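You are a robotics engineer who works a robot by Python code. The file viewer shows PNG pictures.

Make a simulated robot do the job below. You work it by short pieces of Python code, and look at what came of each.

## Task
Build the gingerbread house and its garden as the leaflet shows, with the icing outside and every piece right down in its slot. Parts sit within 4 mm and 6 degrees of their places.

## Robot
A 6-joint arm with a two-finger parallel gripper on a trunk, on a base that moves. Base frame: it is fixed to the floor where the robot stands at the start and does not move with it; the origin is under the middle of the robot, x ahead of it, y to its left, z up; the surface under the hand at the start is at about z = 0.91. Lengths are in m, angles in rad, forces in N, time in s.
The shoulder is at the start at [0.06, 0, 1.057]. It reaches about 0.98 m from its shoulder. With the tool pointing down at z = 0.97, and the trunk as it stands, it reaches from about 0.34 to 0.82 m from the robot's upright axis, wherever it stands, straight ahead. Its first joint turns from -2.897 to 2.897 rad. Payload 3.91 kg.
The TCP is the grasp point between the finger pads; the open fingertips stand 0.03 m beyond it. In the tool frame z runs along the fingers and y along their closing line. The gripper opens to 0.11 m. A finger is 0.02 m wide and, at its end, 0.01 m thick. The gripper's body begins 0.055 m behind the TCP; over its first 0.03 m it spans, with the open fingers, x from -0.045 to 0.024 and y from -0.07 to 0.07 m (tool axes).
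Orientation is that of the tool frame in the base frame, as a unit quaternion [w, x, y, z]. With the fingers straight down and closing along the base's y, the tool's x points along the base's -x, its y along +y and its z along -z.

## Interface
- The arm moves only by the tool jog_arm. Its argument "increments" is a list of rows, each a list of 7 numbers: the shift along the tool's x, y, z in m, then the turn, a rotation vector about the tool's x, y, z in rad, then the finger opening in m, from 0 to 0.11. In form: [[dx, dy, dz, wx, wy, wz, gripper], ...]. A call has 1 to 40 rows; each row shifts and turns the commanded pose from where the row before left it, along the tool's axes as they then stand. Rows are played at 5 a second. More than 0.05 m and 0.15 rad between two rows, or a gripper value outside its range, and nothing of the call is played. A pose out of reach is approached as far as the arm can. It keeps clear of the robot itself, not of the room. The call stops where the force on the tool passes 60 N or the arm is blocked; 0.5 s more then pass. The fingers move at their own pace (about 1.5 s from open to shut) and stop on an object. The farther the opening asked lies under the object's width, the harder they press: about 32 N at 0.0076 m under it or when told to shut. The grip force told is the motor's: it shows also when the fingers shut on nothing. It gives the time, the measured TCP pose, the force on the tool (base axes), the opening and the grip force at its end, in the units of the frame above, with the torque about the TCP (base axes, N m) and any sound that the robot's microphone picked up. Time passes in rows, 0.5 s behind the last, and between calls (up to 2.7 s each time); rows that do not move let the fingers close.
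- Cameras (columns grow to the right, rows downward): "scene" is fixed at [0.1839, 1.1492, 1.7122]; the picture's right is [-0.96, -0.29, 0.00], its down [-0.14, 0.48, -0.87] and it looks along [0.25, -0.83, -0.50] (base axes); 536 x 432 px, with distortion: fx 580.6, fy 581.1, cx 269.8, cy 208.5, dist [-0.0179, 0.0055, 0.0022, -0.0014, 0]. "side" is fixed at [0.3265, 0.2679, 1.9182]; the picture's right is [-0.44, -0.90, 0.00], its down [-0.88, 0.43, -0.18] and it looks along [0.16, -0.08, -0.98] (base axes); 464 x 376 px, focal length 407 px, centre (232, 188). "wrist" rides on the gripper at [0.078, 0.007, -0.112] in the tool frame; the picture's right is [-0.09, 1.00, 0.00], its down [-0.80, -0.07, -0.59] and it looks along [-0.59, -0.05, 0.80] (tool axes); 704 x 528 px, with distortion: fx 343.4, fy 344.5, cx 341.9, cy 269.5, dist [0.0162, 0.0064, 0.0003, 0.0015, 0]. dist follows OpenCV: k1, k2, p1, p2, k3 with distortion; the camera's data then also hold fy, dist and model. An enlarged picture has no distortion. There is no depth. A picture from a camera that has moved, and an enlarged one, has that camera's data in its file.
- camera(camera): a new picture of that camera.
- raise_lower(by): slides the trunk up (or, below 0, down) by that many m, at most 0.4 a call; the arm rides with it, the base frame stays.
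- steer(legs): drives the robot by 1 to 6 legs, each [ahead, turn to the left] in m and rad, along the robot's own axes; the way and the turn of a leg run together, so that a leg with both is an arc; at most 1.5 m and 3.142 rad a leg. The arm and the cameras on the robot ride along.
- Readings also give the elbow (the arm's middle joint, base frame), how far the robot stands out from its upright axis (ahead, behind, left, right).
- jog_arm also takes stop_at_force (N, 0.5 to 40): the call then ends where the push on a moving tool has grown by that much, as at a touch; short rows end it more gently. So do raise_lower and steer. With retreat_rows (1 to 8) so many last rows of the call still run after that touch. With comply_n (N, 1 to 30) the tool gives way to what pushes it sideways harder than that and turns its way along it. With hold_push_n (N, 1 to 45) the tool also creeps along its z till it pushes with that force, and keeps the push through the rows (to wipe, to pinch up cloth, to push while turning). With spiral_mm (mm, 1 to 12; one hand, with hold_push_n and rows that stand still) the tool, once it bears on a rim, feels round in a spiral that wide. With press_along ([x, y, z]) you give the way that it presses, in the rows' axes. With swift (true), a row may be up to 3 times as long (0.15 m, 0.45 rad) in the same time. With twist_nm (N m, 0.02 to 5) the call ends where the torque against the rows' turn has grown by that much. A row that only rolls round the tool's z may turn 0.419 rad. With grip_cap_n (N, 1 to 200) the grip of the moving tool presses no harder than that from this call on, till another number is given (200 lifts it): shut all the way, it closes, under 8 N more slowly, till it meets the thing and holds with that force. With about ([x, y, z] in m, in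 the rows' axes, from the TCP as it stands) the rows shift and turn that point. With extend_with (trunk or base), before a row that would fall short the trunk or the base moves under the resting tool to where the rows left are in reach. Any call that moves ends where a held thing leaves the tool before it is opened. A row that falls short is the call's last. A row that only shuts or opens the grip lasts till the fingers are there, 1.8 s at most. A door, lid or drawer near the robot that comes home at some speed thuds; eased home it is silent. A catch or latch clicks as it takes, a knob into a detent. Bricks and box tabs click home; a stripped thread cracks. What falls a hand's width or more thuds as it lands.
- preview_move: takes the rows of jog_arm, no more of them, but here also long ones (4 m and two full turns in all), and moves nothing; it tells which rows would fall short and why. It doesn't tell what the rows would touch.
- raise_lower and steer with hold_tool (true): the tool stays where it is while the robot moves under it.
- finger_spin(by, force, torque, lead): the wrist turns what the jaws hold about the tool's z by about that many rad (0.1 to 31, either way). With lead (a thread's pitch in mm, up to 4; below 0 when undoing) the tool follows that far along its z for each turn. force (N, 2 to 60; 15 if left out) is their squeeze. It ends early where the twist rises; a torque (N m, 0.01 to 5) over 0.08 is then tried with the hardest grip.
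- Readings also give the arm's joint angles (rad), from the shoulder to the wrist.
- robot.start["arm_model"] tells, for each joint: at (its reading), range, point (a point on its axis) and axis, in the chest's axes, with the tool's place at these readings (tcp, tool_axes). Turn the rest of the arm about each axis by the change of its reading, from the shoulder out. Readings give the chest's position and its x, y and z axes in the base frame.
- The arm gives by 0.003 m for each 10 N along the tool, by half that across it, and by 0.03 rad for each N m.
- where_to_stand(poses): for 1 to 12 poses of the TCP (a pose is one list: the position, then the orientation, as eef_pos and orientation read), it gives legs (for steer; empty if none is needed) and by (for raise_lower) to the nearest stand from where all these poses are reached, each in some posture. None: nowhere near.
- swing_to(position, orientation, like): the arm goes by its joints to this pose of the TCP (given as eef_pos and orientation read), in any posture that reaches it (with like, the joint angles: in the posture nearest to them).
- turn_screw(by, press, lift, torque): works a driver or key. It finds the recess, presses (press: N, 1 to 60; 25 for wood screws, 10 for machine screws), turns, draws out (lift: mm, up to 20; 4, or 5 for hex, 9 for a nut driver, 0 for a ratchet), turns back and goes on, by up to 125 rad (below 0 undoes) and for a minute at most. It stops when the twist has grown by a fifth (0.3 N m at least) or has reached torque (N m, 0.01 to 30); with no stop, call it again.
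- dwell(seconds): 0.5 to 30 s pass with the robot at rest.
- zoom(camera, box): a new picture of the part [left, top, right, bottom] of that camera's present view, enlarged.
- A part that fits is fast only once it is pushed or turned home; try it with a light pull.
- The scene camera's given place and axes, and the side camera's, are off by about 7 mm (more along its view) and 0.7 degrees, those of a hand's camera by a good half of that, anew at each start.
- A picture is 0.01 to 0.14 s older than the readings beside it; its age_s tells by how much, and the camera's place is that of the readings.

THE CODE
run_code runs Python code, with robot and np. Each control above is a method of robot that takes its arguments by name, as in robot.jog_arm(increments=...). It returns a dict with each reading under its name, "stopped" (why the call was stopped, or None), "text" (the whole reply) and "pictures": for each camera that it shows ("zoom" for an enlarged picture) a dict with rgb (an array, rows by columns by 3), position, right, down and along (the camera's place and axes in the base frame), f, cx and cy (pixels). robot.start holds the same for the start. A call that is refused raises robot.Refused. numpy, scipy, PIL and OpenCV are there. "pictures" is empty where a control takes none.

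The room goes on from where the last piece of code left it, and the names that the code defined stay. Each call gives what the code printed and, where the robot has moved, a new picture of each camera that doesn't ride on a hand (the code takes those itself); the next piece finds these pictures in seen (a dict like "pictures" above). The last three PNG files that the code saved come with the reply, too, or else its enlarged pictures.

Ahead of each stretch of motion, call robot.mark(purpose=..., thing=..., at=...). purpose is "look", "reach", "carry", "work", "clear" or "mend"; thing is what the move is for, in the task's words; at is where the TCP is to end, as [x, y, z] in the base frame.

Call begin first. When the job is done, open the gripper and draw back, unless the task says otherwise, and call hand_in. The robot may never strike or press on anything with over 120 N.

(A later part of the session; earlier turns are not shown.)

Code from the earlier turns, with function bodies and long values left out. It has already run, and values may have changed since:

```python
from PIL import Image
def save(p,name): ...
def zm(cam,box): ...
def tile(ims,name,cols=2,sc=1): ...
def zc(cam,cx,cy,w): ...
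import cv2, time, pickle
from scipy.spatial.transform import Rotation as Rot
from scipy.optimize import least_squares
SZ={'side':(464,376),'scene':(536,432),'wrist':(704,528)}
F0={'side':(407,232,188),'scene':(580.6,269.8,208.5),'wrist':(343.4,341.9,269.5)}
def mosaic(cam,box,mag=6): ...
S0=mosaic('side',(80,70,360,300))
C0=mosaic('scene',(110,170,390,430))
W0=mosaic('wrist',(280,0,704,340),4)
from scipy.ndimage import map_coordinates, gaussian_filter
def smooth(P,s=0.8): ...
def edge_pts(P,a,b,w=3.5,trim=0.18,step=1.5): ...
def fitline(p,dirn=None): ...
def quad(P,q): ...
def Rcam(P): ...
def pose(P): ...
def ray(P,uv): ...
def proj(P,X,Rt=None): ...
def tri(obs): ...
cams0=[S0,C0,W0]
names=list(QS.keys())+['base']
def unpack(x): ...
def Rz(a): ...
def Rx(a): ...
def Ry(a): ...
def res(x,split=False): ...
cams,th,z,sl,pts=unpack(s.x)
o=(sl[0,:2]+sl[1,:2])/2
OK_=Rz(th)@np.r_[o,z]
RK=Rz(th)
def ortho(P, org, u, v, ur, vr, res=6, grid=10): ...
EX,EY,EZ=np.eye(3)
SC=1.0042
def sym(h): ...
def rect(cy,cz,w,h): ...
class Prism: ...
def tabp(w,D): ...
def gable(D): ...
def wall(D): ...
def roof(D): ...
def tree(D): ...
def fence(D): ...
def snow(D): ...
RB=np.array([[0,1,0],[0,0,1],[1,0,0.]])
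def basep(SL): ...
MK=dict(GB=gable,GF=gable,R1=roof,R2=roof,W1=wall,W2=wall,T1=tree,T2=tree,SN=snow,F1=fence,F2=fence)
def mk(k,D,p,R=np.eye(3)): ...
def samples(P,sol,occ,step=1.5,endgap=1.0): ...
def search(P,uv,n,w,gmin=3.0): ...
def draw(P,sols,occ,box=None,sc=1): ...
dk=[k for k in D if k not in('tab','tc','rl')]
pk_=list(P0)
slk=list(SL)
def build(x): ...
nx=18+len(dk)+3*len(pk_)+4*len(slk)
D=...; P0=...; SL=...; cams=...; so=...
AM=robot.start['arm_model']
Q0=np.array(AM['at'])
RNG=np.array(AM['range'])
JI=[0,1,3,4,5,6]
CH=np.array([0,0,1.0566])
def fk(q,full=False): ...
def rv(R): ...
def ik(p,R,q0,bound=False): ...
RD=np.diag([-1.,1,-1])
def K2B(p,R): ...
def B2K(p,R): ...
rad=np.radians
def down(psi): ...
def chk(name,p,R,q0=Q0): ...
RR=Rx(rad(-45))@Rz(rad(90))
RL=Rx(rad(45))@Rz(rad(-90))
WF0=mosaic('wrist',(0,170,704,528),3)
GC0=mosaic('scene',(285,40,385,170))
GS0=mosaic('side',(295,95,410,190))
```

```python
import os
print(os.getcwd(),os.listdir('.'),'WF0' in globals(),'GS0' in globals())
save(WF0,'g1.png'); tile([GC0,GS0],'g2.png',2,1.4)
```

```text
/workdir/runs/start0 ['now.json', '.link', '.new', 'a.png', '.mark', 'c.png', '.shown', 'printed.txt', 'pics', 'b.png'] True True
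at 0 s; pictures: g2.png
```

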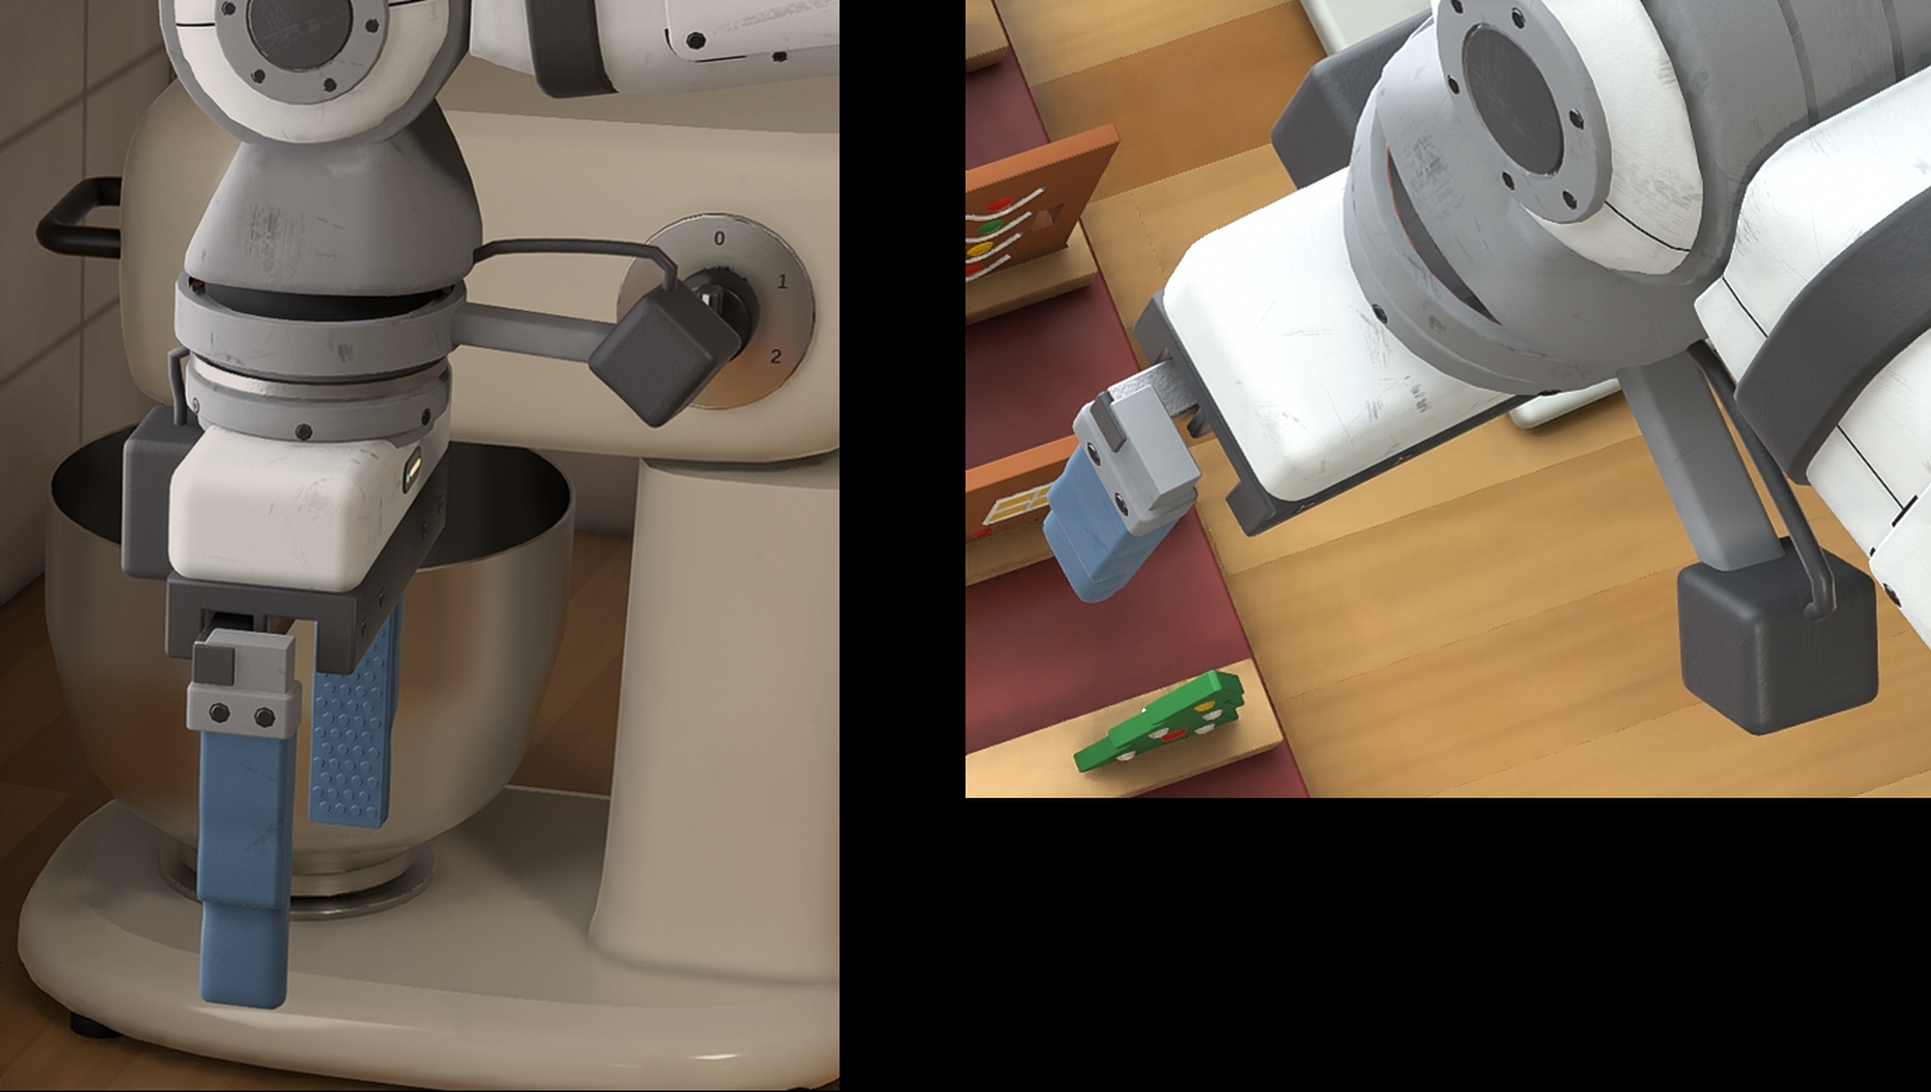

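View /workdir/runs/start0/g1.png

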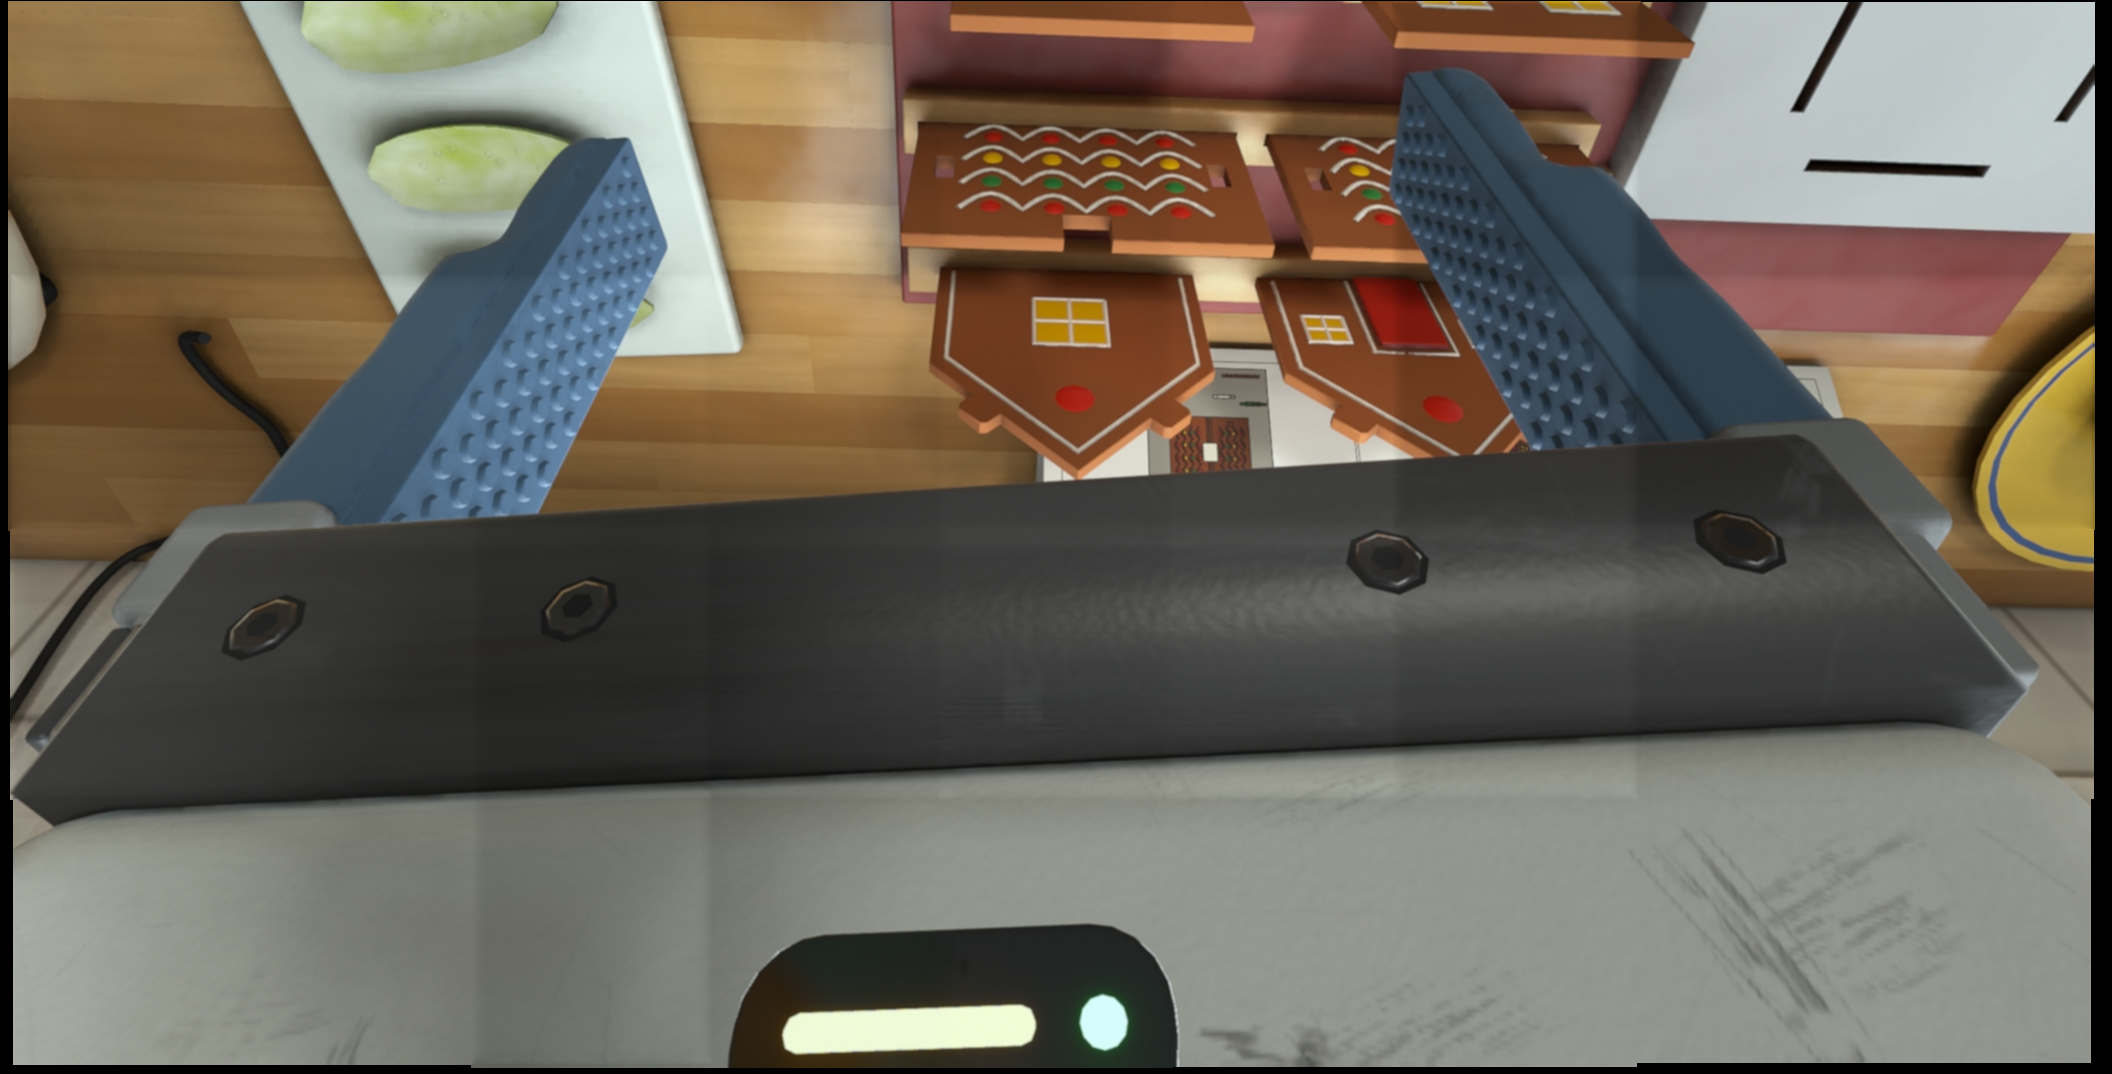

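```python
def q2R(q): return Rot.from_quat([q[1],q[2],q[3],q[0]]).as_matrix()
def R2q(R): q=Rot.from_matrix(R).as_quat(); return [float(q[3]),float(q[0]),float(q[1]),float(q[2])]
st0=robot.start; p0=np.array(st0['eef_pos']); R0=q2R(st0['orientation'])
HEn=(R0.T@Rcam(WF0),np.array([.078,.007,-.112]))
def refl(P,a,b,w=4):
    pts,stg=edge_pts(P,a,b,w=w); l=fitline(pts); pr=lambda p: np.array(p)-l[:2]*(l[:2]@p+l[2]); return pr(np.array(a,float)),pr(np.array(b,float))
Ls=dict(Rtip=refl(WF0,(1404,85),(1391,182)),Rfar=refl(WF0,(1396,203),(1530,444)),Rnear=refl(WF0,(1415,88),(1655,434)),
        Ltip=refl(WF0,(631,146),(665,240)),Lfar=refl(WF0,(662,258),(541,506)),Lnear=refl(WF0,(620,152),(383,514)),
        body=refl(WF0,(560,513),(1500,452)))
print(Ls)
scr=np.array([(262,627),(578,608),(1388,561),(1740,540)],float)
def lres(P,Rt,A,B,ab):
    u=proj(P,np.array([A,B])/1000,Rt); d=u[1]-u[0]; d/=np.linalg.norm(d); return [(p-u[0])@[-d[1],d[0]] for p in ab]
def f(x):
    Rt=(Rot.from_rotvec(x[:3]/1000).as_matrix()@HEn[0],HEn[1]+x[3:6]/1000); w,g,bz,y1,y2,sz=x[6:]; r=[]
    for s_,k in((1,'R'),(-1,'L')):
        r+=lres(WF0,Rt,(w,s_*g,30),(-w,s_*g,30),Ls[k+'tip'])+lres(WF0,Rt,(-w,s_*g,30),(-w,s_*g,-30),Ls[k+'far'])+lres(WF0,Rt,(w,s_*g,30),(w,s_*g,-30),Ls[k+'near'])
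    r+=lres(WF0,Rt,(24,-40,bz),(24,40,bz),Ls['body'])
    r+=list((proj(WF0,np.array([(24,y,sz) for y in(-y2,-y1,y1,y2)])/1000,Rt)-scr).ravel())
    return np.r_[r,x[:3]/5,x[3:6]/3,(w-10)/.7,(g-55.2)/.5,(bz+55)/1]
s=least_squares(f,np.r_[np.zeros(6),10,55,-55,25,45,-62]); print(s.x,s.fun)
HE=(Rot.from_rotvec(s.x[:3]/1000).as_matrix()@HEn[0],HEn[1]+s.x[3:6]/1000)
def tool_from_cam(P):
    R=P['R']@HE[0].T; return (P['t']-R@HE[1])*1000,R
pt,Rt_=tool_from_cam(W0); print(pt,np.degrees(rv(Rt_@RD.T)),B2K(p0,R0)[0])
def setcam(P):
    Q=S0 if P['cam']=='side' else C0; P['R'],P['t']=Q['R'],Q['t']; return P
def gripper(p,R,gap):
    # prisms extruded along tool x; outline in tool (y,z)
    g=gap/2; out=[]
    for s_ in(1,-1):
        out.append(Prism([(s_*g,30),(s_*(g+10),30),(s_*(g+11),4),(s_*(g+15),0),(s_*(g+15),-45),(s_*g,-45)],20,R=R,p=p))
        out.append(Prism([(s_*g,-44),(s_*(g+17),-44),(s_*(g+17),-68),(s_*g,-68)],25,R=R,p=p))
    out.append(Prism(rect(0,-80,106,50),48,R=R,p=p))
    out.append(Prism(rect(0,-82,50,44),22,R=R,p=p+R@[-34,0,0]))
    return out
setcam(GC0);setcam(GS0); G=gripper(pt,Rt_,110)
tile([draw(GC0,G,G,None,1.6),draw(GS0,G,G,(0,0,500,500),1.6)],'a.png')
```

```text
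{'Rtip': (array([1402.9131,   84.8483]), array([1389.3839,  181.7744])), 'Rfar': (array([1394.3671,  203.906 ]), array([1528.1481,  445.0275])), 'Rnear': (array([1416.4868,   86.9654]), array([1657.0012,  432.6075])), 'Ltip': (array([632.1411, 145.596 ]), array([665.4987, 239.8235])), 'Lfar': (array([661.9821, 257.9913]), array([541.4207, 506.2044])), 'Lnear': (array([619.0942, 151.4128]), array([383.7371, 514.4779])), 'body': (array([559.9856, 512.7764]), array([1500.0225,  452.3505]))}
[ -3.6071  -7.3396  -1.9885  -2.5487   0.3977   7.6386   9.7494  55.6827 -56.2026  24.957   45.5024 -64.3649] [ 0.3689 -0.0713  0.0059 -0.5007 -1.1014  1.4073  0.0158  0.1262  0.3693 -0.3655 -0.5331  1.1611  0.5484 -0.4177 -0.2224 -0.2453 -0.1933  0.2418 -0.2043
 -0.207  -0.171   0.171  -0.7214 -1.4679 -0.3977 -0.8496  0.1326  2.5462 -0.3579  0.9655 -1.2026]
[ -76.2603 -387.6861  288.7742] [-0.083   0.2019  7.3113] [ -72.7944 -389.9562  281.7712]
at 0 s; pictures: a.png
```

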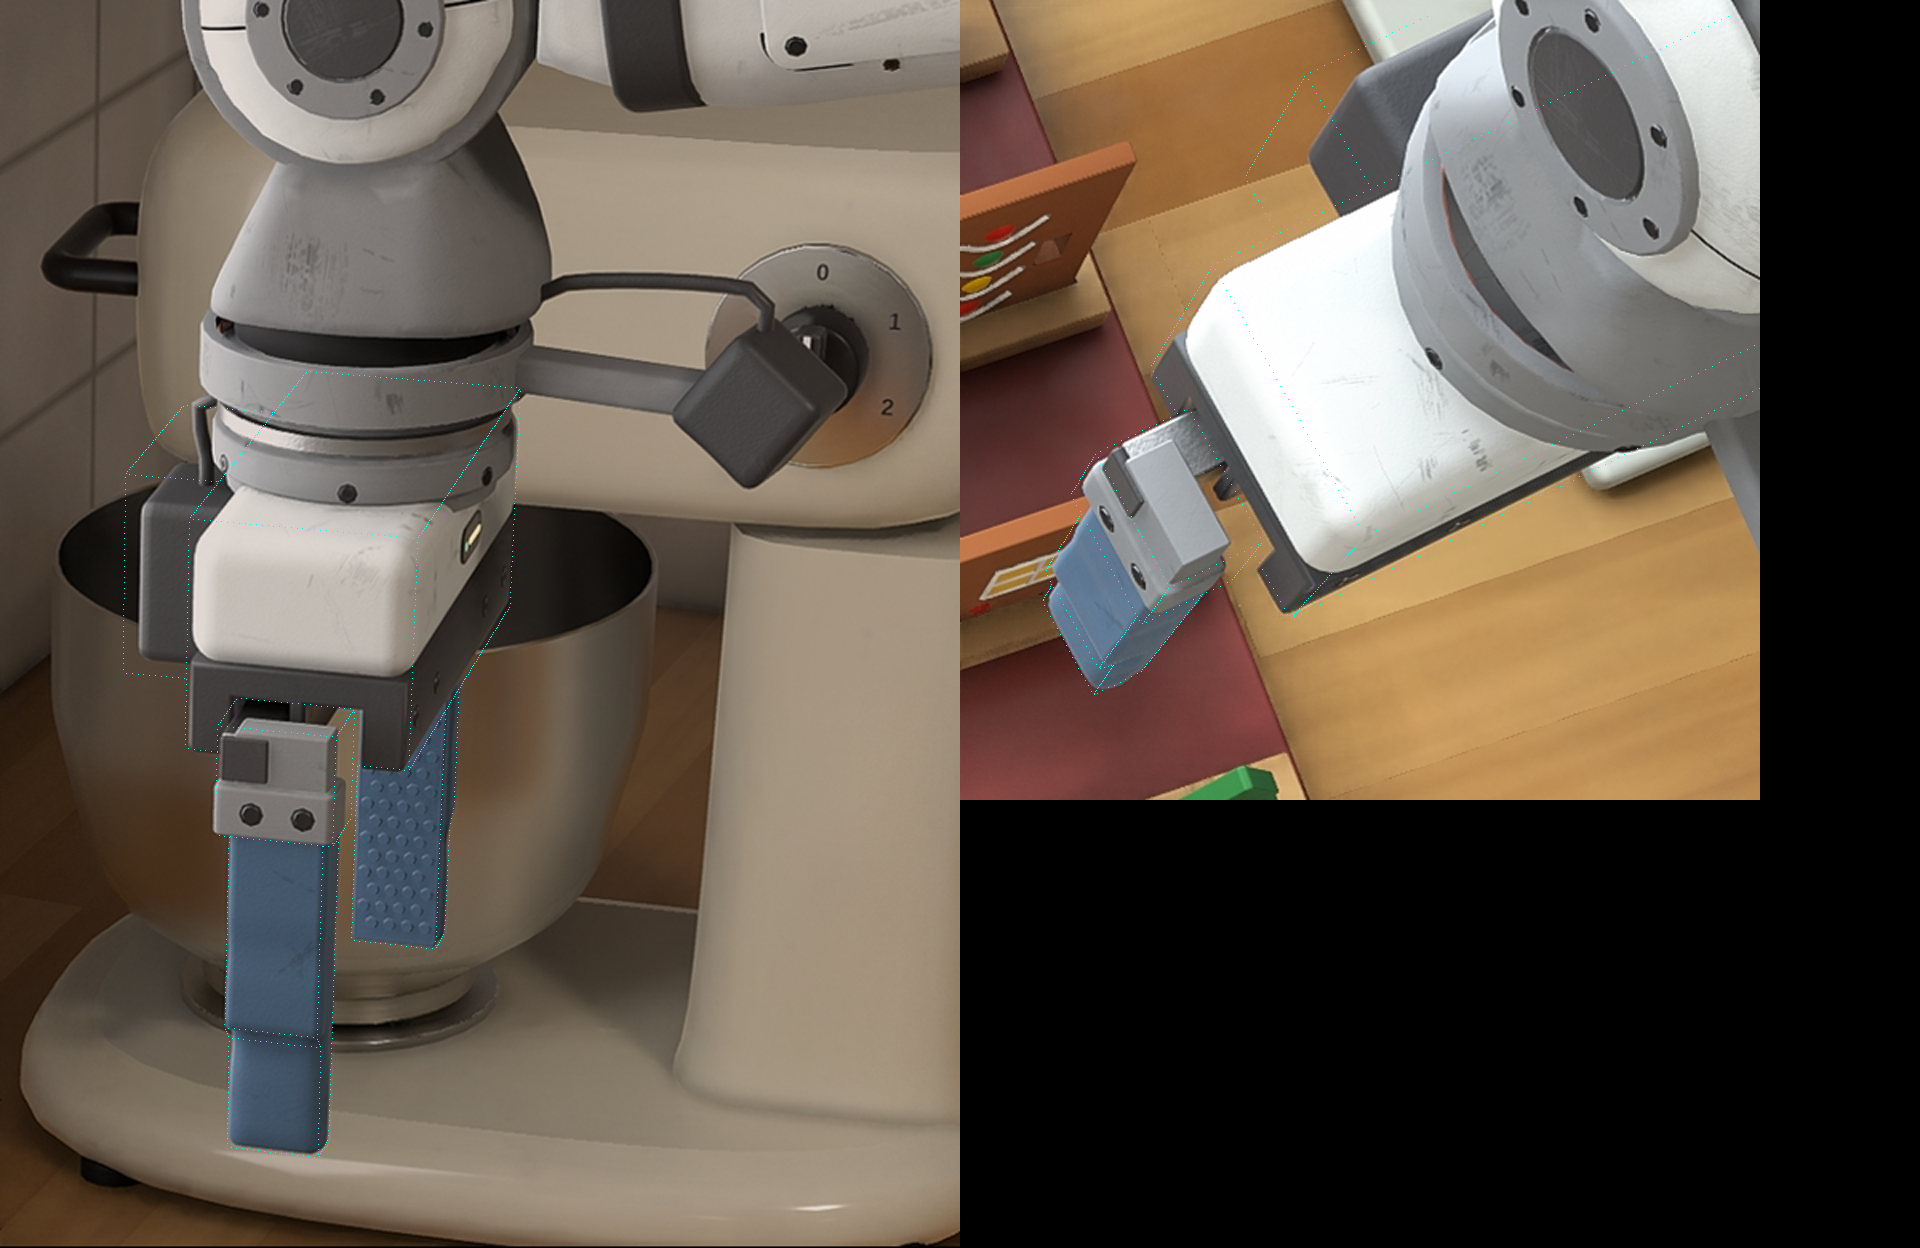

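```python
RK=Rz(rad(-7.35)); OK_=p0-RK@pt/1000; print(OK_)
LOG=[dict(r=st0,pk=pt,Rk=Rt_,cam=(W0['R'],W0['t']),cmd=(p0.copy(),R0.copy()))]
CMD=dict(p=p0.copy(),R=R0.copy(),g=0.11); LAST=dict(r=st0)
def curK(): return B2K(CMD['p'],CMD['R'])
def lerp(a,b,t): return (a[0]+(b[0]-a[0])*t, Rot.from_rotvec(rv(b[1]@a[1].T)*t).as_matrix()@a[1])
def plen(a,b,k=300): return max(np.linalg.norm(b[0]-a[0]),k*np.linalg.norm(rv(b[1]@a[1].T)))
def path(wps,v=42,acc=10,blend=40,start=None):
    W=[start or curK()]+[(np.array(w[0],float),w[1]) for w in wps]; bl=[w[2] if len(w)>2 else blend for w in wps]
    dense=[W[0]]
    def line(b):
        a=dense[-1]; n=max(1,int(plen(a,b)/2)); dense.extend([lerp(a,b,(i+1)/n) for i in range(n)])
    for i in range(1,len(W)-1):
        a=lerp(W[i],W[i-1],min(bl[i-1]/max(plen(W[i],W[i-1]),1e-6),.5 if i>1 else 1)); b=lerp(W[i],W[i+1],min(bl[i-1]/max(plen(W[i],W[i+1]),1e-6),.5 if i<len(W)-2 else 1))
        line(a); dense.extend([lerp(lerp(a,W[i],t),lerp(W[i],b,t),t) for t in np.linspace(0,1,21)[1:]])
    line(W[-1])
    return timed(dense,v,acc)
def timed(dense,v=42,acc=10):
    s=np.r_[0,np.cumsum([plen(a,b)+1e-9 for a,b in zip(dense,dense[1:])])]; L=s[-1]
    for n in range(1,400):
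        i=np.arange(n); sp=np.minimum(np.minimum(i+.5,n-i-.5)*acc,v)
        if sp.sum()>=L: break
    out=[]
    for x in np.cumsum(sp)*L/sp.sum():
        j=min(np.searchsorted(s,x),len(s)-1); j=max(j,1); out.append(lerp(dense[j-1],dense[j],(x-s[j-1])/(s[j]-s[j-1])))
    return out
def rows_of(poses,gap=None):
    p,R=CMD['p'],CMD['R']; rows=[]
    gs=[CMD['g']]*len(poses) if gap is None else ([gap]*len(poses) if np.isscalar(gap) else gap)
    for (pk,Rk),g in zip(poses,gs):
        pb,Rb=K2B(pk,Rk); rows.append([float(x) for x in np.r_[R.T@(pb-p),rv(R.T@Rb),g]]); p,R=pb,Rb
    return rows,p,R,gs[-1]
def report(r):
    pk,Rk=B2K(r['eef_pos'],q2R(r['orientation'])); pc,Rc=curK()
    print('t',r['time_s'],'stop',r['stopped'],'| K',pk.round(1),'d',(pk-pc).round(1),'dR',np.degrees(rv(Rk@Rc.T)).round(2),'F',(RK.T@r['ft_force']).round(1),'T',(RK.T@r['wrist_torque']).round(2),'gap',r['finger_gap'],r['grip_force'],'q',np.round(r['joint angles'],2),'chest',r['chest position'])
def run(poses,gap=None,**kw):
    rows,p,R,g=rows_of(poses,gap); assert len(rows)<=40,len(rows)
    r=robot.jog_arm(increments=rows,**kw); LAST['r']=r
    CMD.update(p=p,R=R,g=g); report(r)
    if r['stopped']: print(r['text']); CMD.update(p=np.array(r['eef_pos']),R=q2R(r['orientation']))
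    return r
def mark(purpose,thing,pk): robot.mark(purpose=purpose,thing=thing,at=[float(x) for x in K2B(pk,np.eye(3))[0]])
def simq(poses,q=None):
    q=np.array(LAST['r']['joint angles']) if q is None else q; ms=[];dq=0
    for p,R in poses:
        q2,e,m=ik(*K2B(p,R),q); dq=max(dq,np.abs(q2-q).max()); q=q2; ms.append(m if e<1e-3 else -9)
    print('rows',len(poses),'min margin %.2f max dq %.2f'%(min(ms),dq)); return min(ms)
tgt=np.array([130,-358,168.])
ps=path([((130,-358,215),down(-90)),(tgt,down(-90))])
simq(ps); print(robot.preview_move(increments=rows_of(ps,0.03)[0])['text'])
mark('reach','back gable',(130,-358,120))
r=run(ps,0.03); print(r['text'])
W1=mosaic('wrist',(0,0,704,352),3); save(W1,'w.png')
Image.fromarray(W1['rgb']).resize((1584,792)).save('a.png')
```

```text
[0.5553 0.3828 0.9402]
rows 18 min margin 0.61 max dq 0.13
every row is in reach
t 4.0 stop None | K [ 129.3 -356.5  170.4] d [-0.7  1.5  2.4] dR [ 0.1  -0.24 -0.03] F [ 0.  -0.2 -0.2] T [-0.01 -0.01  0.  ] gap 0.0304 0.0 q [-0.02  0.47  0.    1.43  0.    1.25  1.72] chest [-0.0003, -0.0007, 1.0566]
time_s: 4.0
eef_pos: [0.638, 0.0127, 1.1106]
orientation: [0.001, 0.751, 0.66, 0.002]
ft_force: [0.0, -0.2, -0.2]
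wrist_torque: [-0.01, -0.01, 0.0]
finger_gap: 0.0304
grip_force: 0.0
joint angles: [-0.021, 0.466, 0.0, 1.426, 0.002, 1.246, 1.719]
elbow: [0.2729, 0.0008, 1.396]
joints allow a turn about the tool's z of: [1.222, -4.712]
trunk travel left (down, up): [-0.482, 0.128]
robot x, y, heading: [-0.0, -0.0002, 0.001]
stands out: [0.696, 0.26, 0.263, 0.263]
chest position: [-0.0003, -0.0007, 1.0566]
chest axes: [[1.0, 0.0, -0.0003], [0.0, 1.0, 0.0], [0.0003, 0.0, 1.0]]
at 4 s; pictures: scene, side, a.png
```

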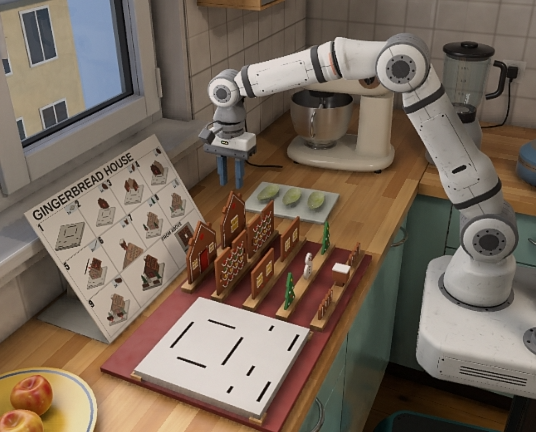

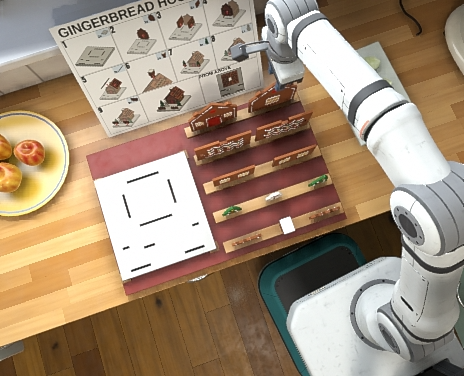

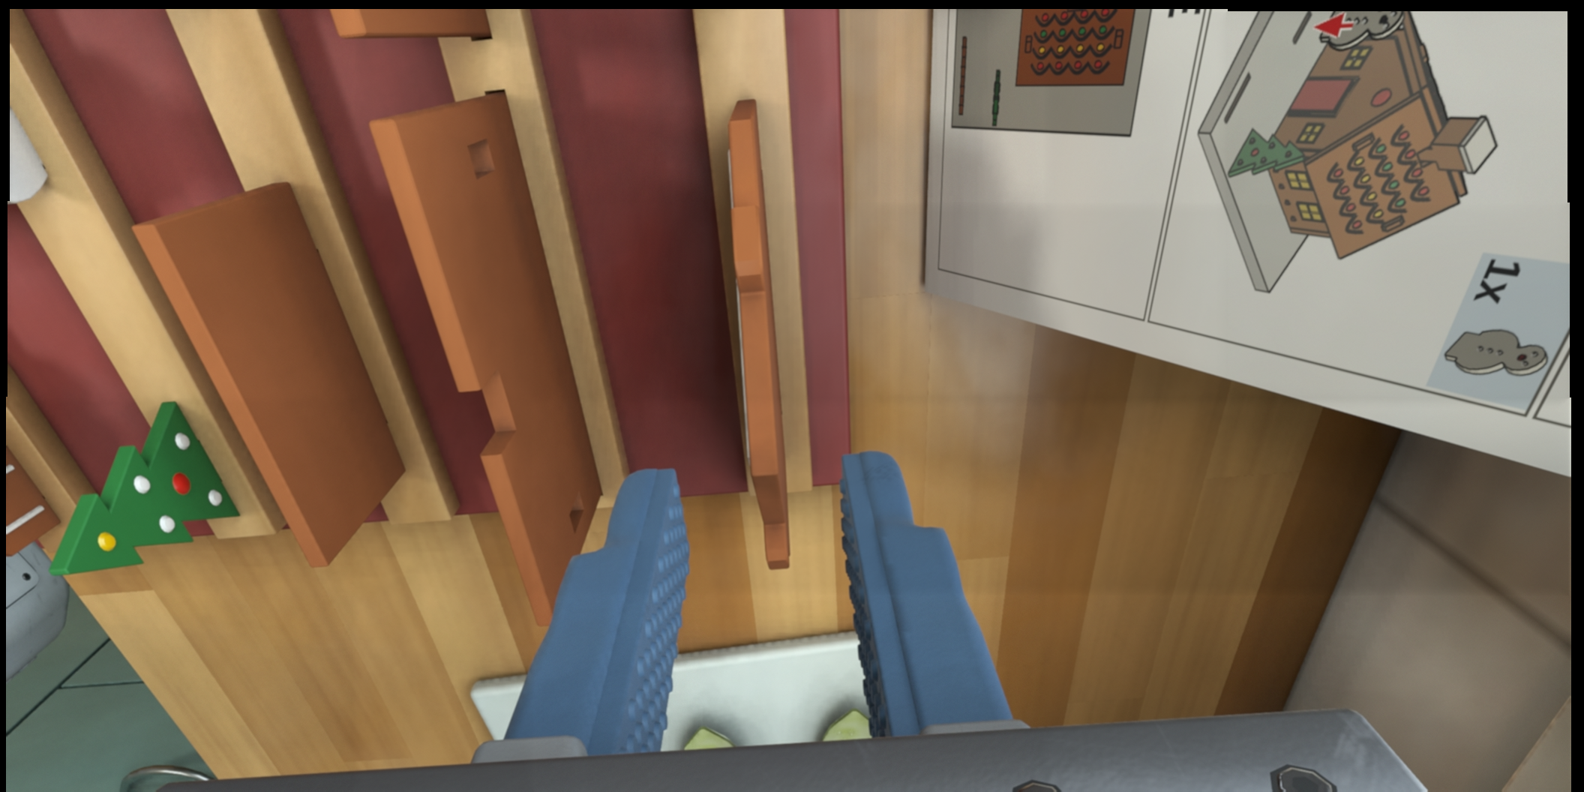

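```python
SLN={k:v.copy() for k,v in SL.items()}
for k,c in dict(B=(55,0),F=(-55,0),L=(0,57),R=(0,-57),TL=(-95,86),TR=(-95,-86),SN=(-108,32),FL=(-150,66),FR=(-150,-66)).items(): SLN[k][:2]=c
SO={k:mk(k,D,P0[k]) for k in P0}; SO['base']=basep(SLN)
RACK=[Prism(rect(x,-283,26,300),13,R=RB,p=(0,0,-11.6)) for x in(130,55,-20,-95,-170)]
CHO=[Prism(rect(0,20,26,45),34,p=(-170,-288,0))]
def occs(): return list(SO.values())+RACK+CHO
def gripper(p,R,gap,m=0):
    g=gap/2; out=[]
    for s_ in(1,-1):
        out.append(Prism([(s_*(g-m*.4),30+m),(s_*(g+10+m),30+m),(s_*(g+11+m),8+m),(s_*(g+15+m),4+m),(s_*(g+15+m),-45),(s_*(g-m*.4),-45)],20+2*m,R=R,p=p))
        out.append(Prism([(s_*g,-44+m),(s_*(g+17+m),-44+m),(s_*(g+17+m),-68),(s_*g,-68)],25+2*m,R=R,p=p))
    out.append(Prism(rect(0,-76,106+2*m,42+2*m),48+2*m,R=R,p=p))
    out.append(Prism(rect(0,-80,42+2*m,38+2*m),22+2*m,R=R,p=p+R@[-34,0,0]))
    return out
def meas(): r=LAST['r']; return B2K(r['eef_pos'],q2R(r['orientation']))
def locate(P,skip=(),ws=(14,9,5,3,2),init=None,verbose=True):
    p,R=init or meas(); gap=LAST['r']['finger_gap']*1000; pi,Ri=p.copy(),R.copy()
    def camof(p,R): return R@HE[0],p/1000+R@HE[1]
    for w in ws:
        P['R'],P['t']=camof(p,R); occ=occs()+gripper(p,R,gap,2); Xs=[];ms=[];ns=[]
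        for k,s_ in SO.items():
            if k in skip: continue
            idx,ts,uv,n=samples(P,s_,occ); m,ok=search(P,uv,n,w,2.0); E=s_.edges()
            Xs.append((E[idx,0]*(1-ts[:,None])+E[idx,1]*ts[:,None])[ok]); ms.append(m[ok]); ns.append(n[ok])
        X,m,n=map(np.concatenate,(Xs,ms,ns))
        def f(x):
            R2=Rot.from_rotvec(x[3:]/1000).as_matrix()@R
            return np.r_[((proj(P,X/1000,camof(p+x[:3],R2))-m)*n).sum(1),(p+x[:3]-pi)/3,rv(R2@Ri.T)/.01]
        s=least_squares(f,np.zeros(6),loss='cauchy',f_scale=max(0.6,w/4)); p=p+s.x[:3]; R=Rot.from_rotvec(s.x[3:]/1000).as_matrix()@R
    P['R'],P['t']=camof(p,R); pc,Rc=curK()
    if verbose: print('tool K',p.round(2),'-cmd',(p-pc).round(2),np.degrees(rv(R@Rc.T)).round(2),'-meas',(p-meas()[0]).round(2),np.degrees(rv(R@meas()[1].T)).round(2),'n',len(X),'med %.2f'%np.median(np.abs(s.fun)))
    return p,R
def log(P,p,R): LOG.append(dict(r={k:v for k,v in LAST['r'].items() if k!='pictures'},pk=p,Rk=R,cam=(P['R'],P['t']),cmd=(CMD['p'].copy(),CMD['R'].copy())))
p,R=locate(W1); log(W1,p,R)
print(B2K(*fk(LAST['r']['joint angles']))[0],B2K(*fk(st0['joint angles']))[0],pt)
def view(cam,pk,w=100,h=100):
    P=S0 if cam=='side' else C0; f,cx,cy=F0[cam]; u=proj(P,np.array(pk)/1000); x=cx+(u[0]-P['cx'])/6; y=cy+(u[1]-P['cy'])/6
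    W,H=SZ[cam]; x=np.clip(x,w/2,W-w/2); y=np.clip(y,h/2,H-h/2)
    return setcam(mosaic(cam,(x-w/2,y-h/2,x+w/2,y+h/2)))
V=view('scene',p,100,130); G=gripper(p,R,30.4)
Image.fromarray(draw(W1,SO.values(),occs()+G,(0,0,1400,1056))).save('a.png'); Image.fromarray(draw(V,G+[SO['GB']],G+occs(),None,1.6)).save('b.png')
```

```text
tool K [ 129.3  -357.47  169.1 ] -cmd [-0.7   0.53  1.1 ] [ 0.23 -0.09 -0.03] -meas [-0.05 -0.94 -1.27] [0.13 0.14 0.  ] n 1229 med 0.57
[ 128.4224 -356.8621  171.0701] [ -77.204  -387.0703  290.5594] [ -76.2603 -387.6861  288.7742]
at 4 s; pictures: a.png, b.png
```

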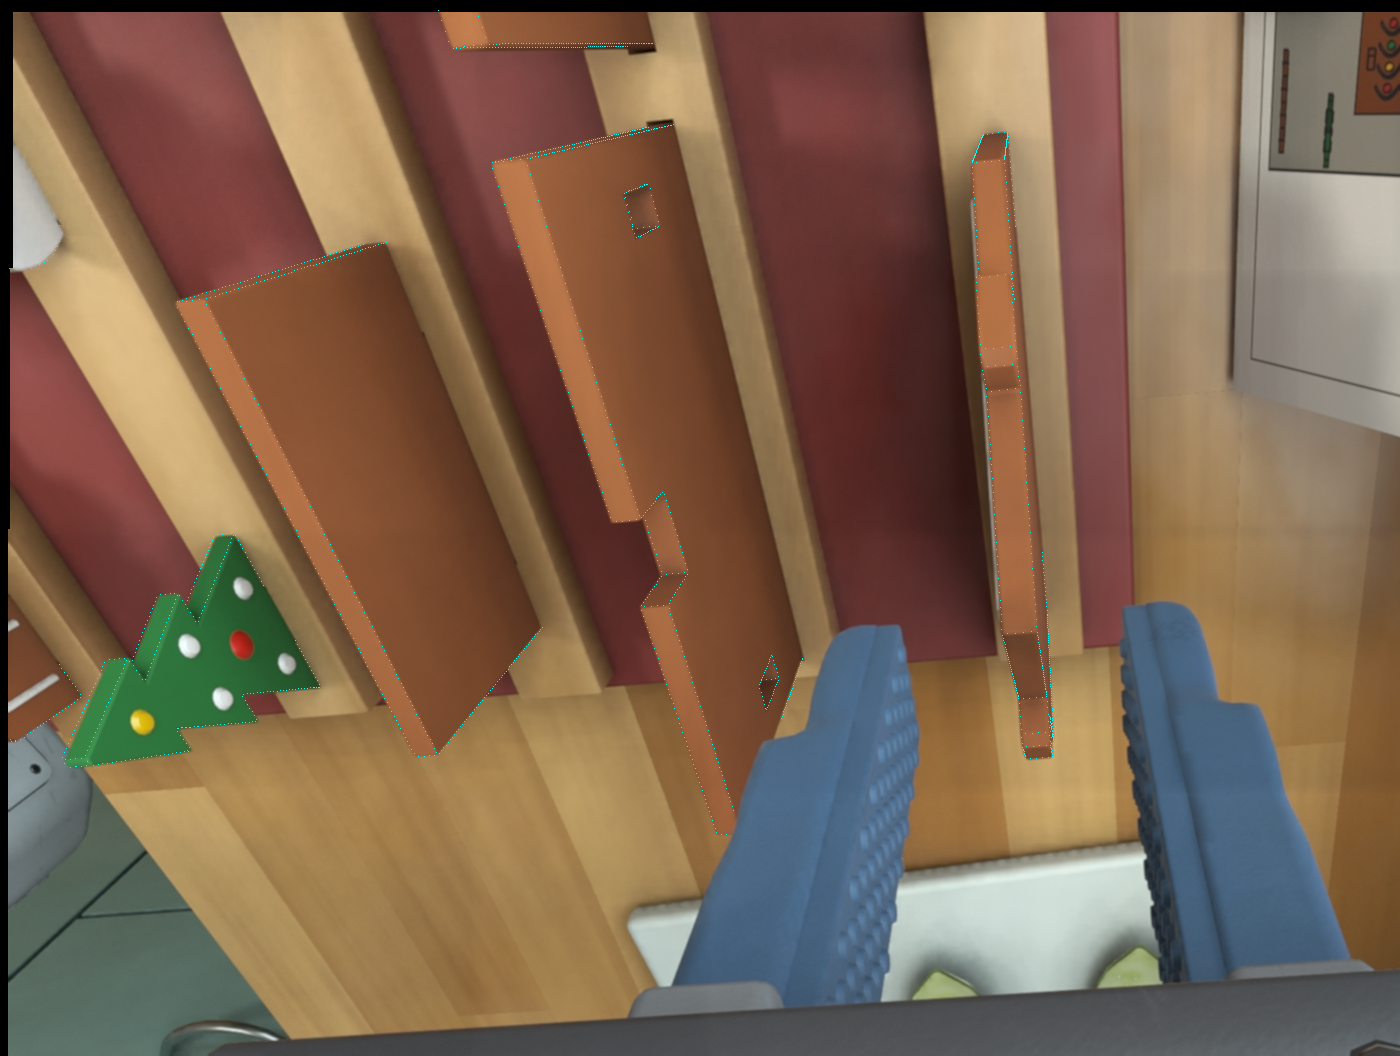

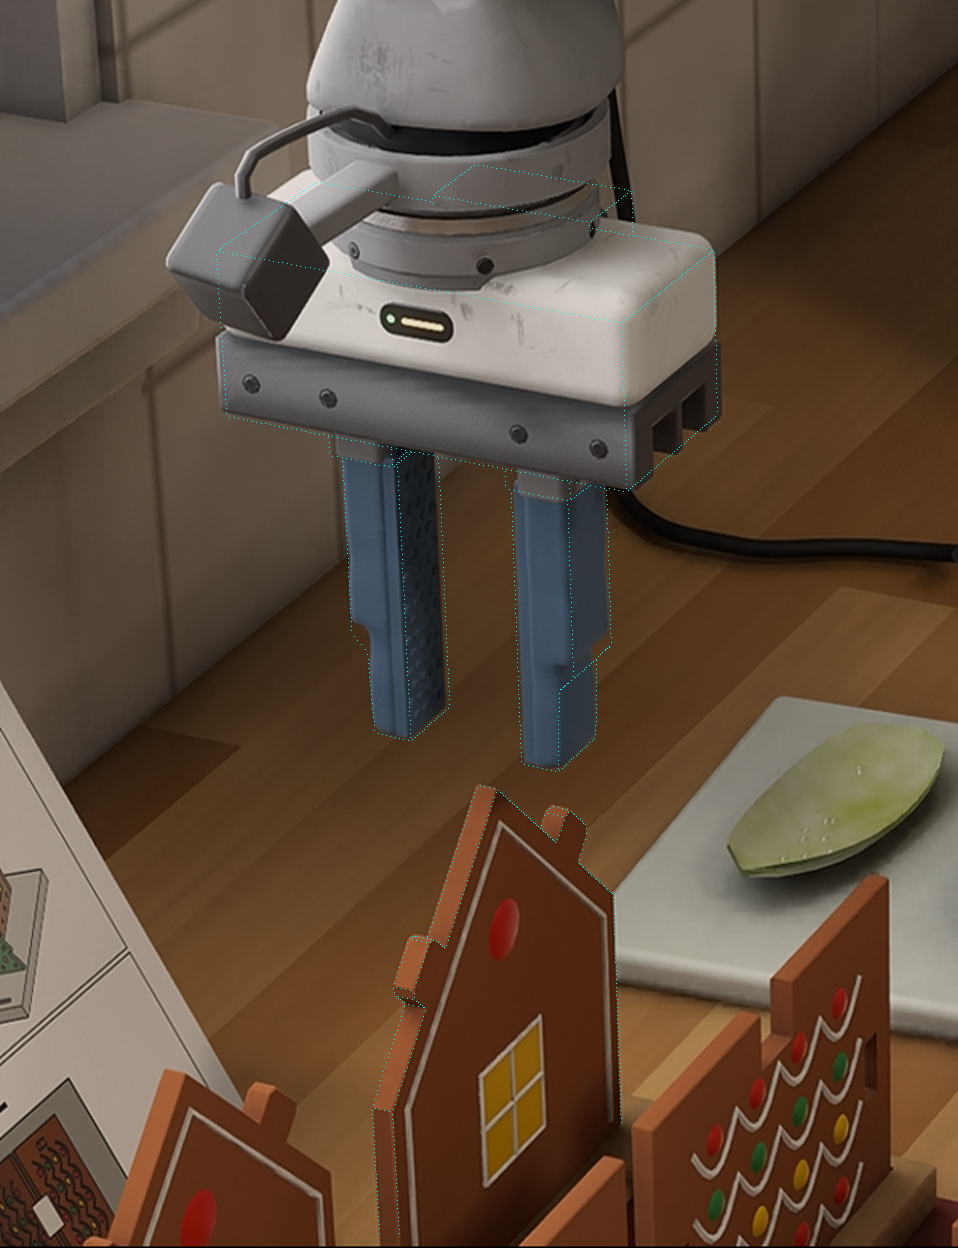

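```python
FKO=np.array([0.92,-0.62,-1.9])
def fkK():
    r=LAST['r']; p,R=B2K(*fk(r['joint angles'])); u,_,vt=np.linalg.svd(R); return p+FKO+[0,0,(r['chest position'][2]-CH[2])*1000],u@vt
BI=dict(p=p-curK()[0],R=R@curK()[1].T)
def setbias(p,R): BI.update(p=p-curK()[0],R=R@curK()[1].T)
def c(p,R,*a): return (np.array(p,float)-BI['p'],BI['R'].T@R)+a
def showfk():
    p,R=fkK(); pc,Rc=curK(); print('  fk',p.round(2),'-cmd',(p-pc).round(2),np.degrees(rv(R@Rc.T)).round(2))
ps=path([c((129.85,-357.95,125),down(-90))],v=12,acc=5)
n=len(ps); r=run(ps+[ps[-1]]*2,[0.016]*(n+1)+[0.002]); showfk(); print(r['text'])
def wrist(box=(176,0,528,352),mag=3): return mosaic('wrist',box,mag)
W=wrist((0,0,704,352)); p,R=locate(W,skip=['GB'],init=fkK()); log(W,p,R)
Image.fromarray(draw(W,SO.values(),occs()+gripper(p,R,5),(300,0,1500,1056))).save('a.png')
```

```text
t 6.4 stop None | K [ 130.3 -356.4  126.5] d [-0.2  2.1  2.6] dR [0.29 0.16 0.11] F [0.1 0.  0.6] T [-0.    0.01  0.01] gap 0.0052 31.9 q [-0.02  0.51  0.    1.49 -0.    1.15  1.72] chest [-0.0004, -0.0007, 1.0566]
  fk [ 130.22 -356.95  123.47] -cmd [-0.33  1.53 -0.42] [0.06 0.31 0.08]
time_s: 6.4
eef_pos: [0.639, 0.0127, 1.0667]
orientation: [-0.002, 0.75, 0.661, -0.001]
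ft_force: [0.1, 0.0, 0.6]
mean force: [0.0, 0.05, 0.32]
wrist_torque: [0.0, 0.01, 0.01]
finger_gap: 0.0052
grip_force: 31.9
joint angles: [-0.023, 0.506, 0.0, 1.489, -0.002, 1.154, 1.721]
elbow: [0.2871, 0.0064, 1.3899]
joints allow a turn about the tool's z of: [1.222, -4.712]
trunk travel left (down, up): [-0.482, 0.128]
robot x, y, heading: [-0.0, -0.0002, 0.001]
stands out: [0.698, 0.26, 0.263, 0.263]
chest position: [-0.0004, -0.0007, 1.0566]
chest axes: [[1.0, 0.0, -0.0002], [0.0, 1.0, 0.0], [0.0002, 0.0, 1.0]]
tool K [ 130.47 -357.53  124.85] -cmd [-0.08  0.95  0.96] [ 0.32  0.24 -0.09] -meas [ 0.14 -1.13 -1.62] [ 0.03  0.08 -0.2 ] n 841 med 0.52
at 6 s; pictures: scene, side, a.png
```

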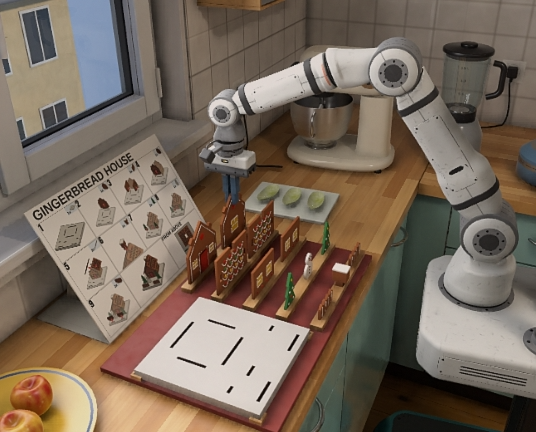

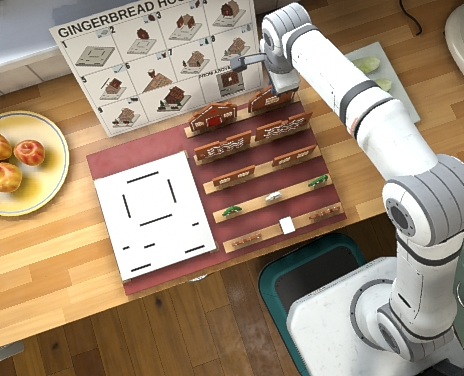

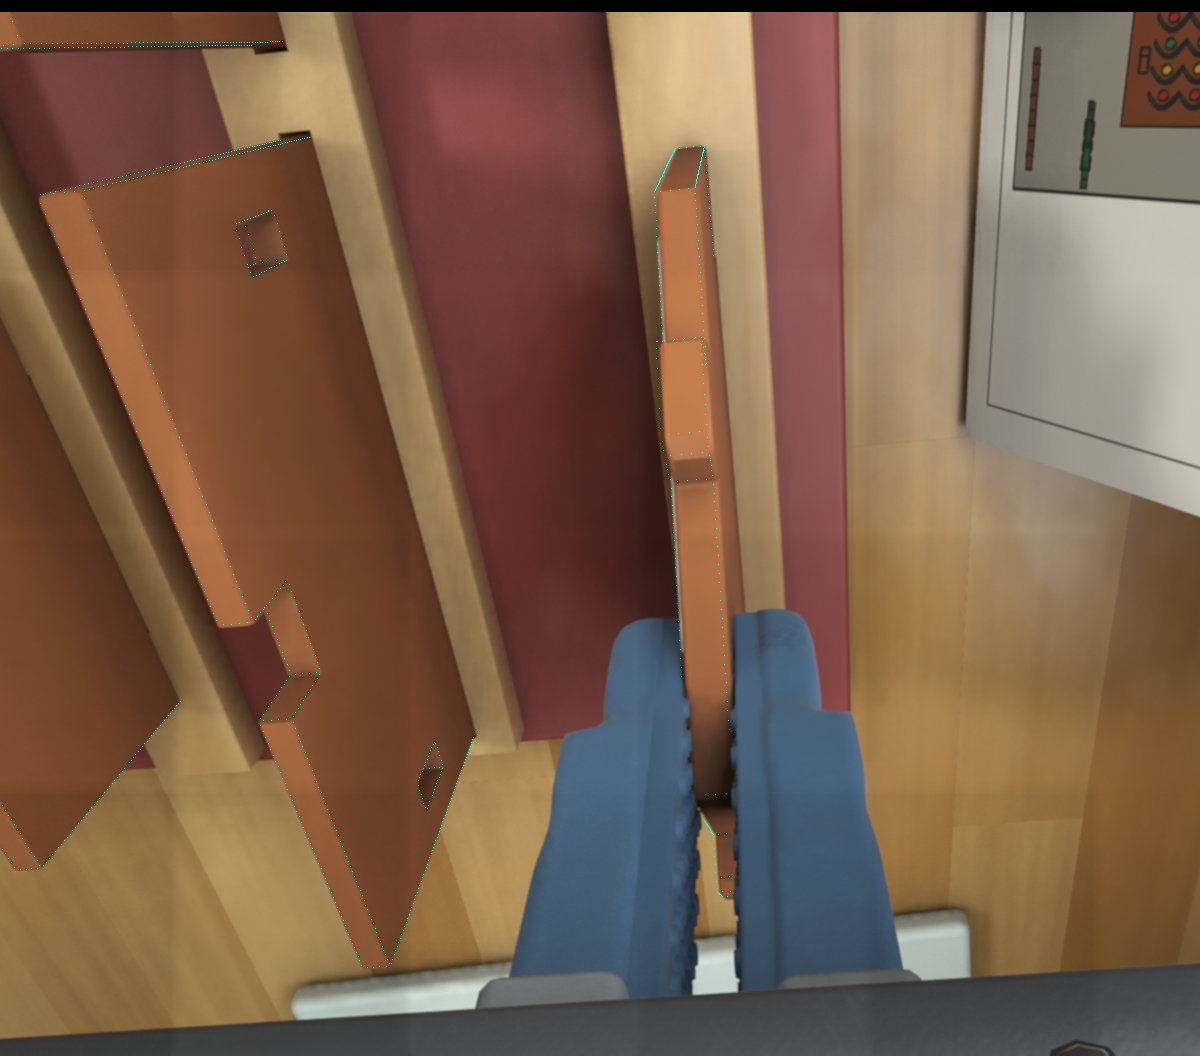

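```python
from scipy.spatial import cKDTree
def onplane(P,uv,z,ax=2):
    t,d=ray(P,uv); return (t+d*(z/1000-t[ax])/d[ax])*1000
def raw2m(cam,x,y):
    P=S0 if cam=='side' else C0; f,cx,cy=F0[cam]; return (P,((x-cx)*6+P['cx'],(y-cy)*6+P['cy']))
LTL=tri([raw2m('side',49,27),raw2m('scene',25.5,211)])[0]*1000; LBL=onplane(S0,(176,405),-28); LBR=onplane(S0,(1105,103),-28); print(LTL,LBL,LBR)
LEAF=np.array([LBL+a*(LBR-LBL)+b*(LTL-LBL) for a in np.linspace(0,1,80) for b in np.linspace(0,1,60)])
def lcloud(s,st=2.5):
    if not hasattr(s,'_c'):
        E=s.ledges(); pts=[a+(b-a)*np.linspace(0,1,max(2,int(np.linalg.norm(b-a)/st)+1))[:,None] for a,b in E]
        m=s.mask(); k=int(st*8); jj,ii=np.nonzero(m[::k,::k]); yz=np.c_[ii,jj]*k/8+s.lo
        for x in(-s.t/2,s.t/2): pts.append(np.c_[np.full(len(yz),x),yz])
        if s.t>10:
            for x in np.arange(-s.t/2,s.t/2,st*1.5):
                for a,b in zip(s.poly,np.roll(s.poly,-1,0)):
                    q=a+(b-a)*np.linspace(0,1,max(2,int(np.linalg.norm(b-a)/st/1.5)+1))[:,None]; pts.append(np.c_[np.full(len(q),x),q])
        s._c=np.concatenate(pts)
    return s._c
def cloud(s): return lcloud(s)@s.R.T+s.p
def handcloud(gap):
    G=gripper(np.zeros(3),np.eye(3),gap)+[Prism(rect(7,-125,34,42),42,p=(86,0,0)),Prism(rect(0,-170,84,150),80)]
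    return np.concatenate([cloud(g)[::3] for g in G])
HELD={}
def clearance(poses,gap,skip=(),held=True):
    k=HELD.get('k') if held else None
    T=cKDTree(np.concatenate([cloud(s) for n,s in SO.items() if n!=k and n not in skip]+[cloud(s) for s in RACK+CHO]+[LEAF])); H=handcloud(gap); a=[];b=[]
    Pc=(lcloud(SO[k])[::2]@HELD['R'].T+HELD['p']) if k else None
    for p,R in poses:
        p=p+BI['p']; R=BI['R']@R
        a.append(int(min(T.query(H@R.T+p,distance_upper_bound=99)[0].min(),99)))
        if k: b.append(int(min(T.query(Pc@R.T+p,distance_upper_bound=99)[0].min(),99)))
    print('hand',a); 
    if k: print('part',b)
    return a,b
def attach(k,p,R): HELD.update(k=k,p=R.T@(SO[k].p-p),R=R.T@SO[k].R)
def follow(p,R): s=SO[HELD['k']]; s.p=p+R@HELD['p']; s.R=R@HELD['R']
def toolfor(pp,Rp): R=Rp@HELD['R'].T; return np.array(pp,float)-R@HELD['p'],R
setbias(p,R); HELD.update(k='GB',p=np.array([-0.3,0,130.]),R=down(-90).T)
pc,Rc=curK()
ps=path([(pc+[0,0,170],Rc,60),c((70,-170,288),down(5),80),c((55,0,215),down(90),45),c(*toolfor((55,0,20),Rz(np.pi)))],v=43,acc=9)
simq(ps); a,b=clearance(ps,6)
```

```text
[339.4476  51.2996 236.1409] [189.391   54.6408 -28.    ] [ 188.6455 -363.5332  -28.    ]
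rows 32 min margin 0.44 max dq 0.12
hand [62, 66, 79, 99, 99, 99, 99, 99, 99, 99, 99, 99, 99, 99, 99, 99, 99, 99, 99, 99, 99, 99, 99, 99, 99, 99, 99, 99, 99, 99, 99, 99]
part [1, 5, 26, 30, 45, 65, 73, 67, 63, 62, 60, 55, 50, 40, 27, 24, 33, 45, 49, 48, 42, 39, 39, 43, 45, 50, 59, 71, 46, 25, 12, 8]
at 6 s; pictures: none, as the robot has not moved
```

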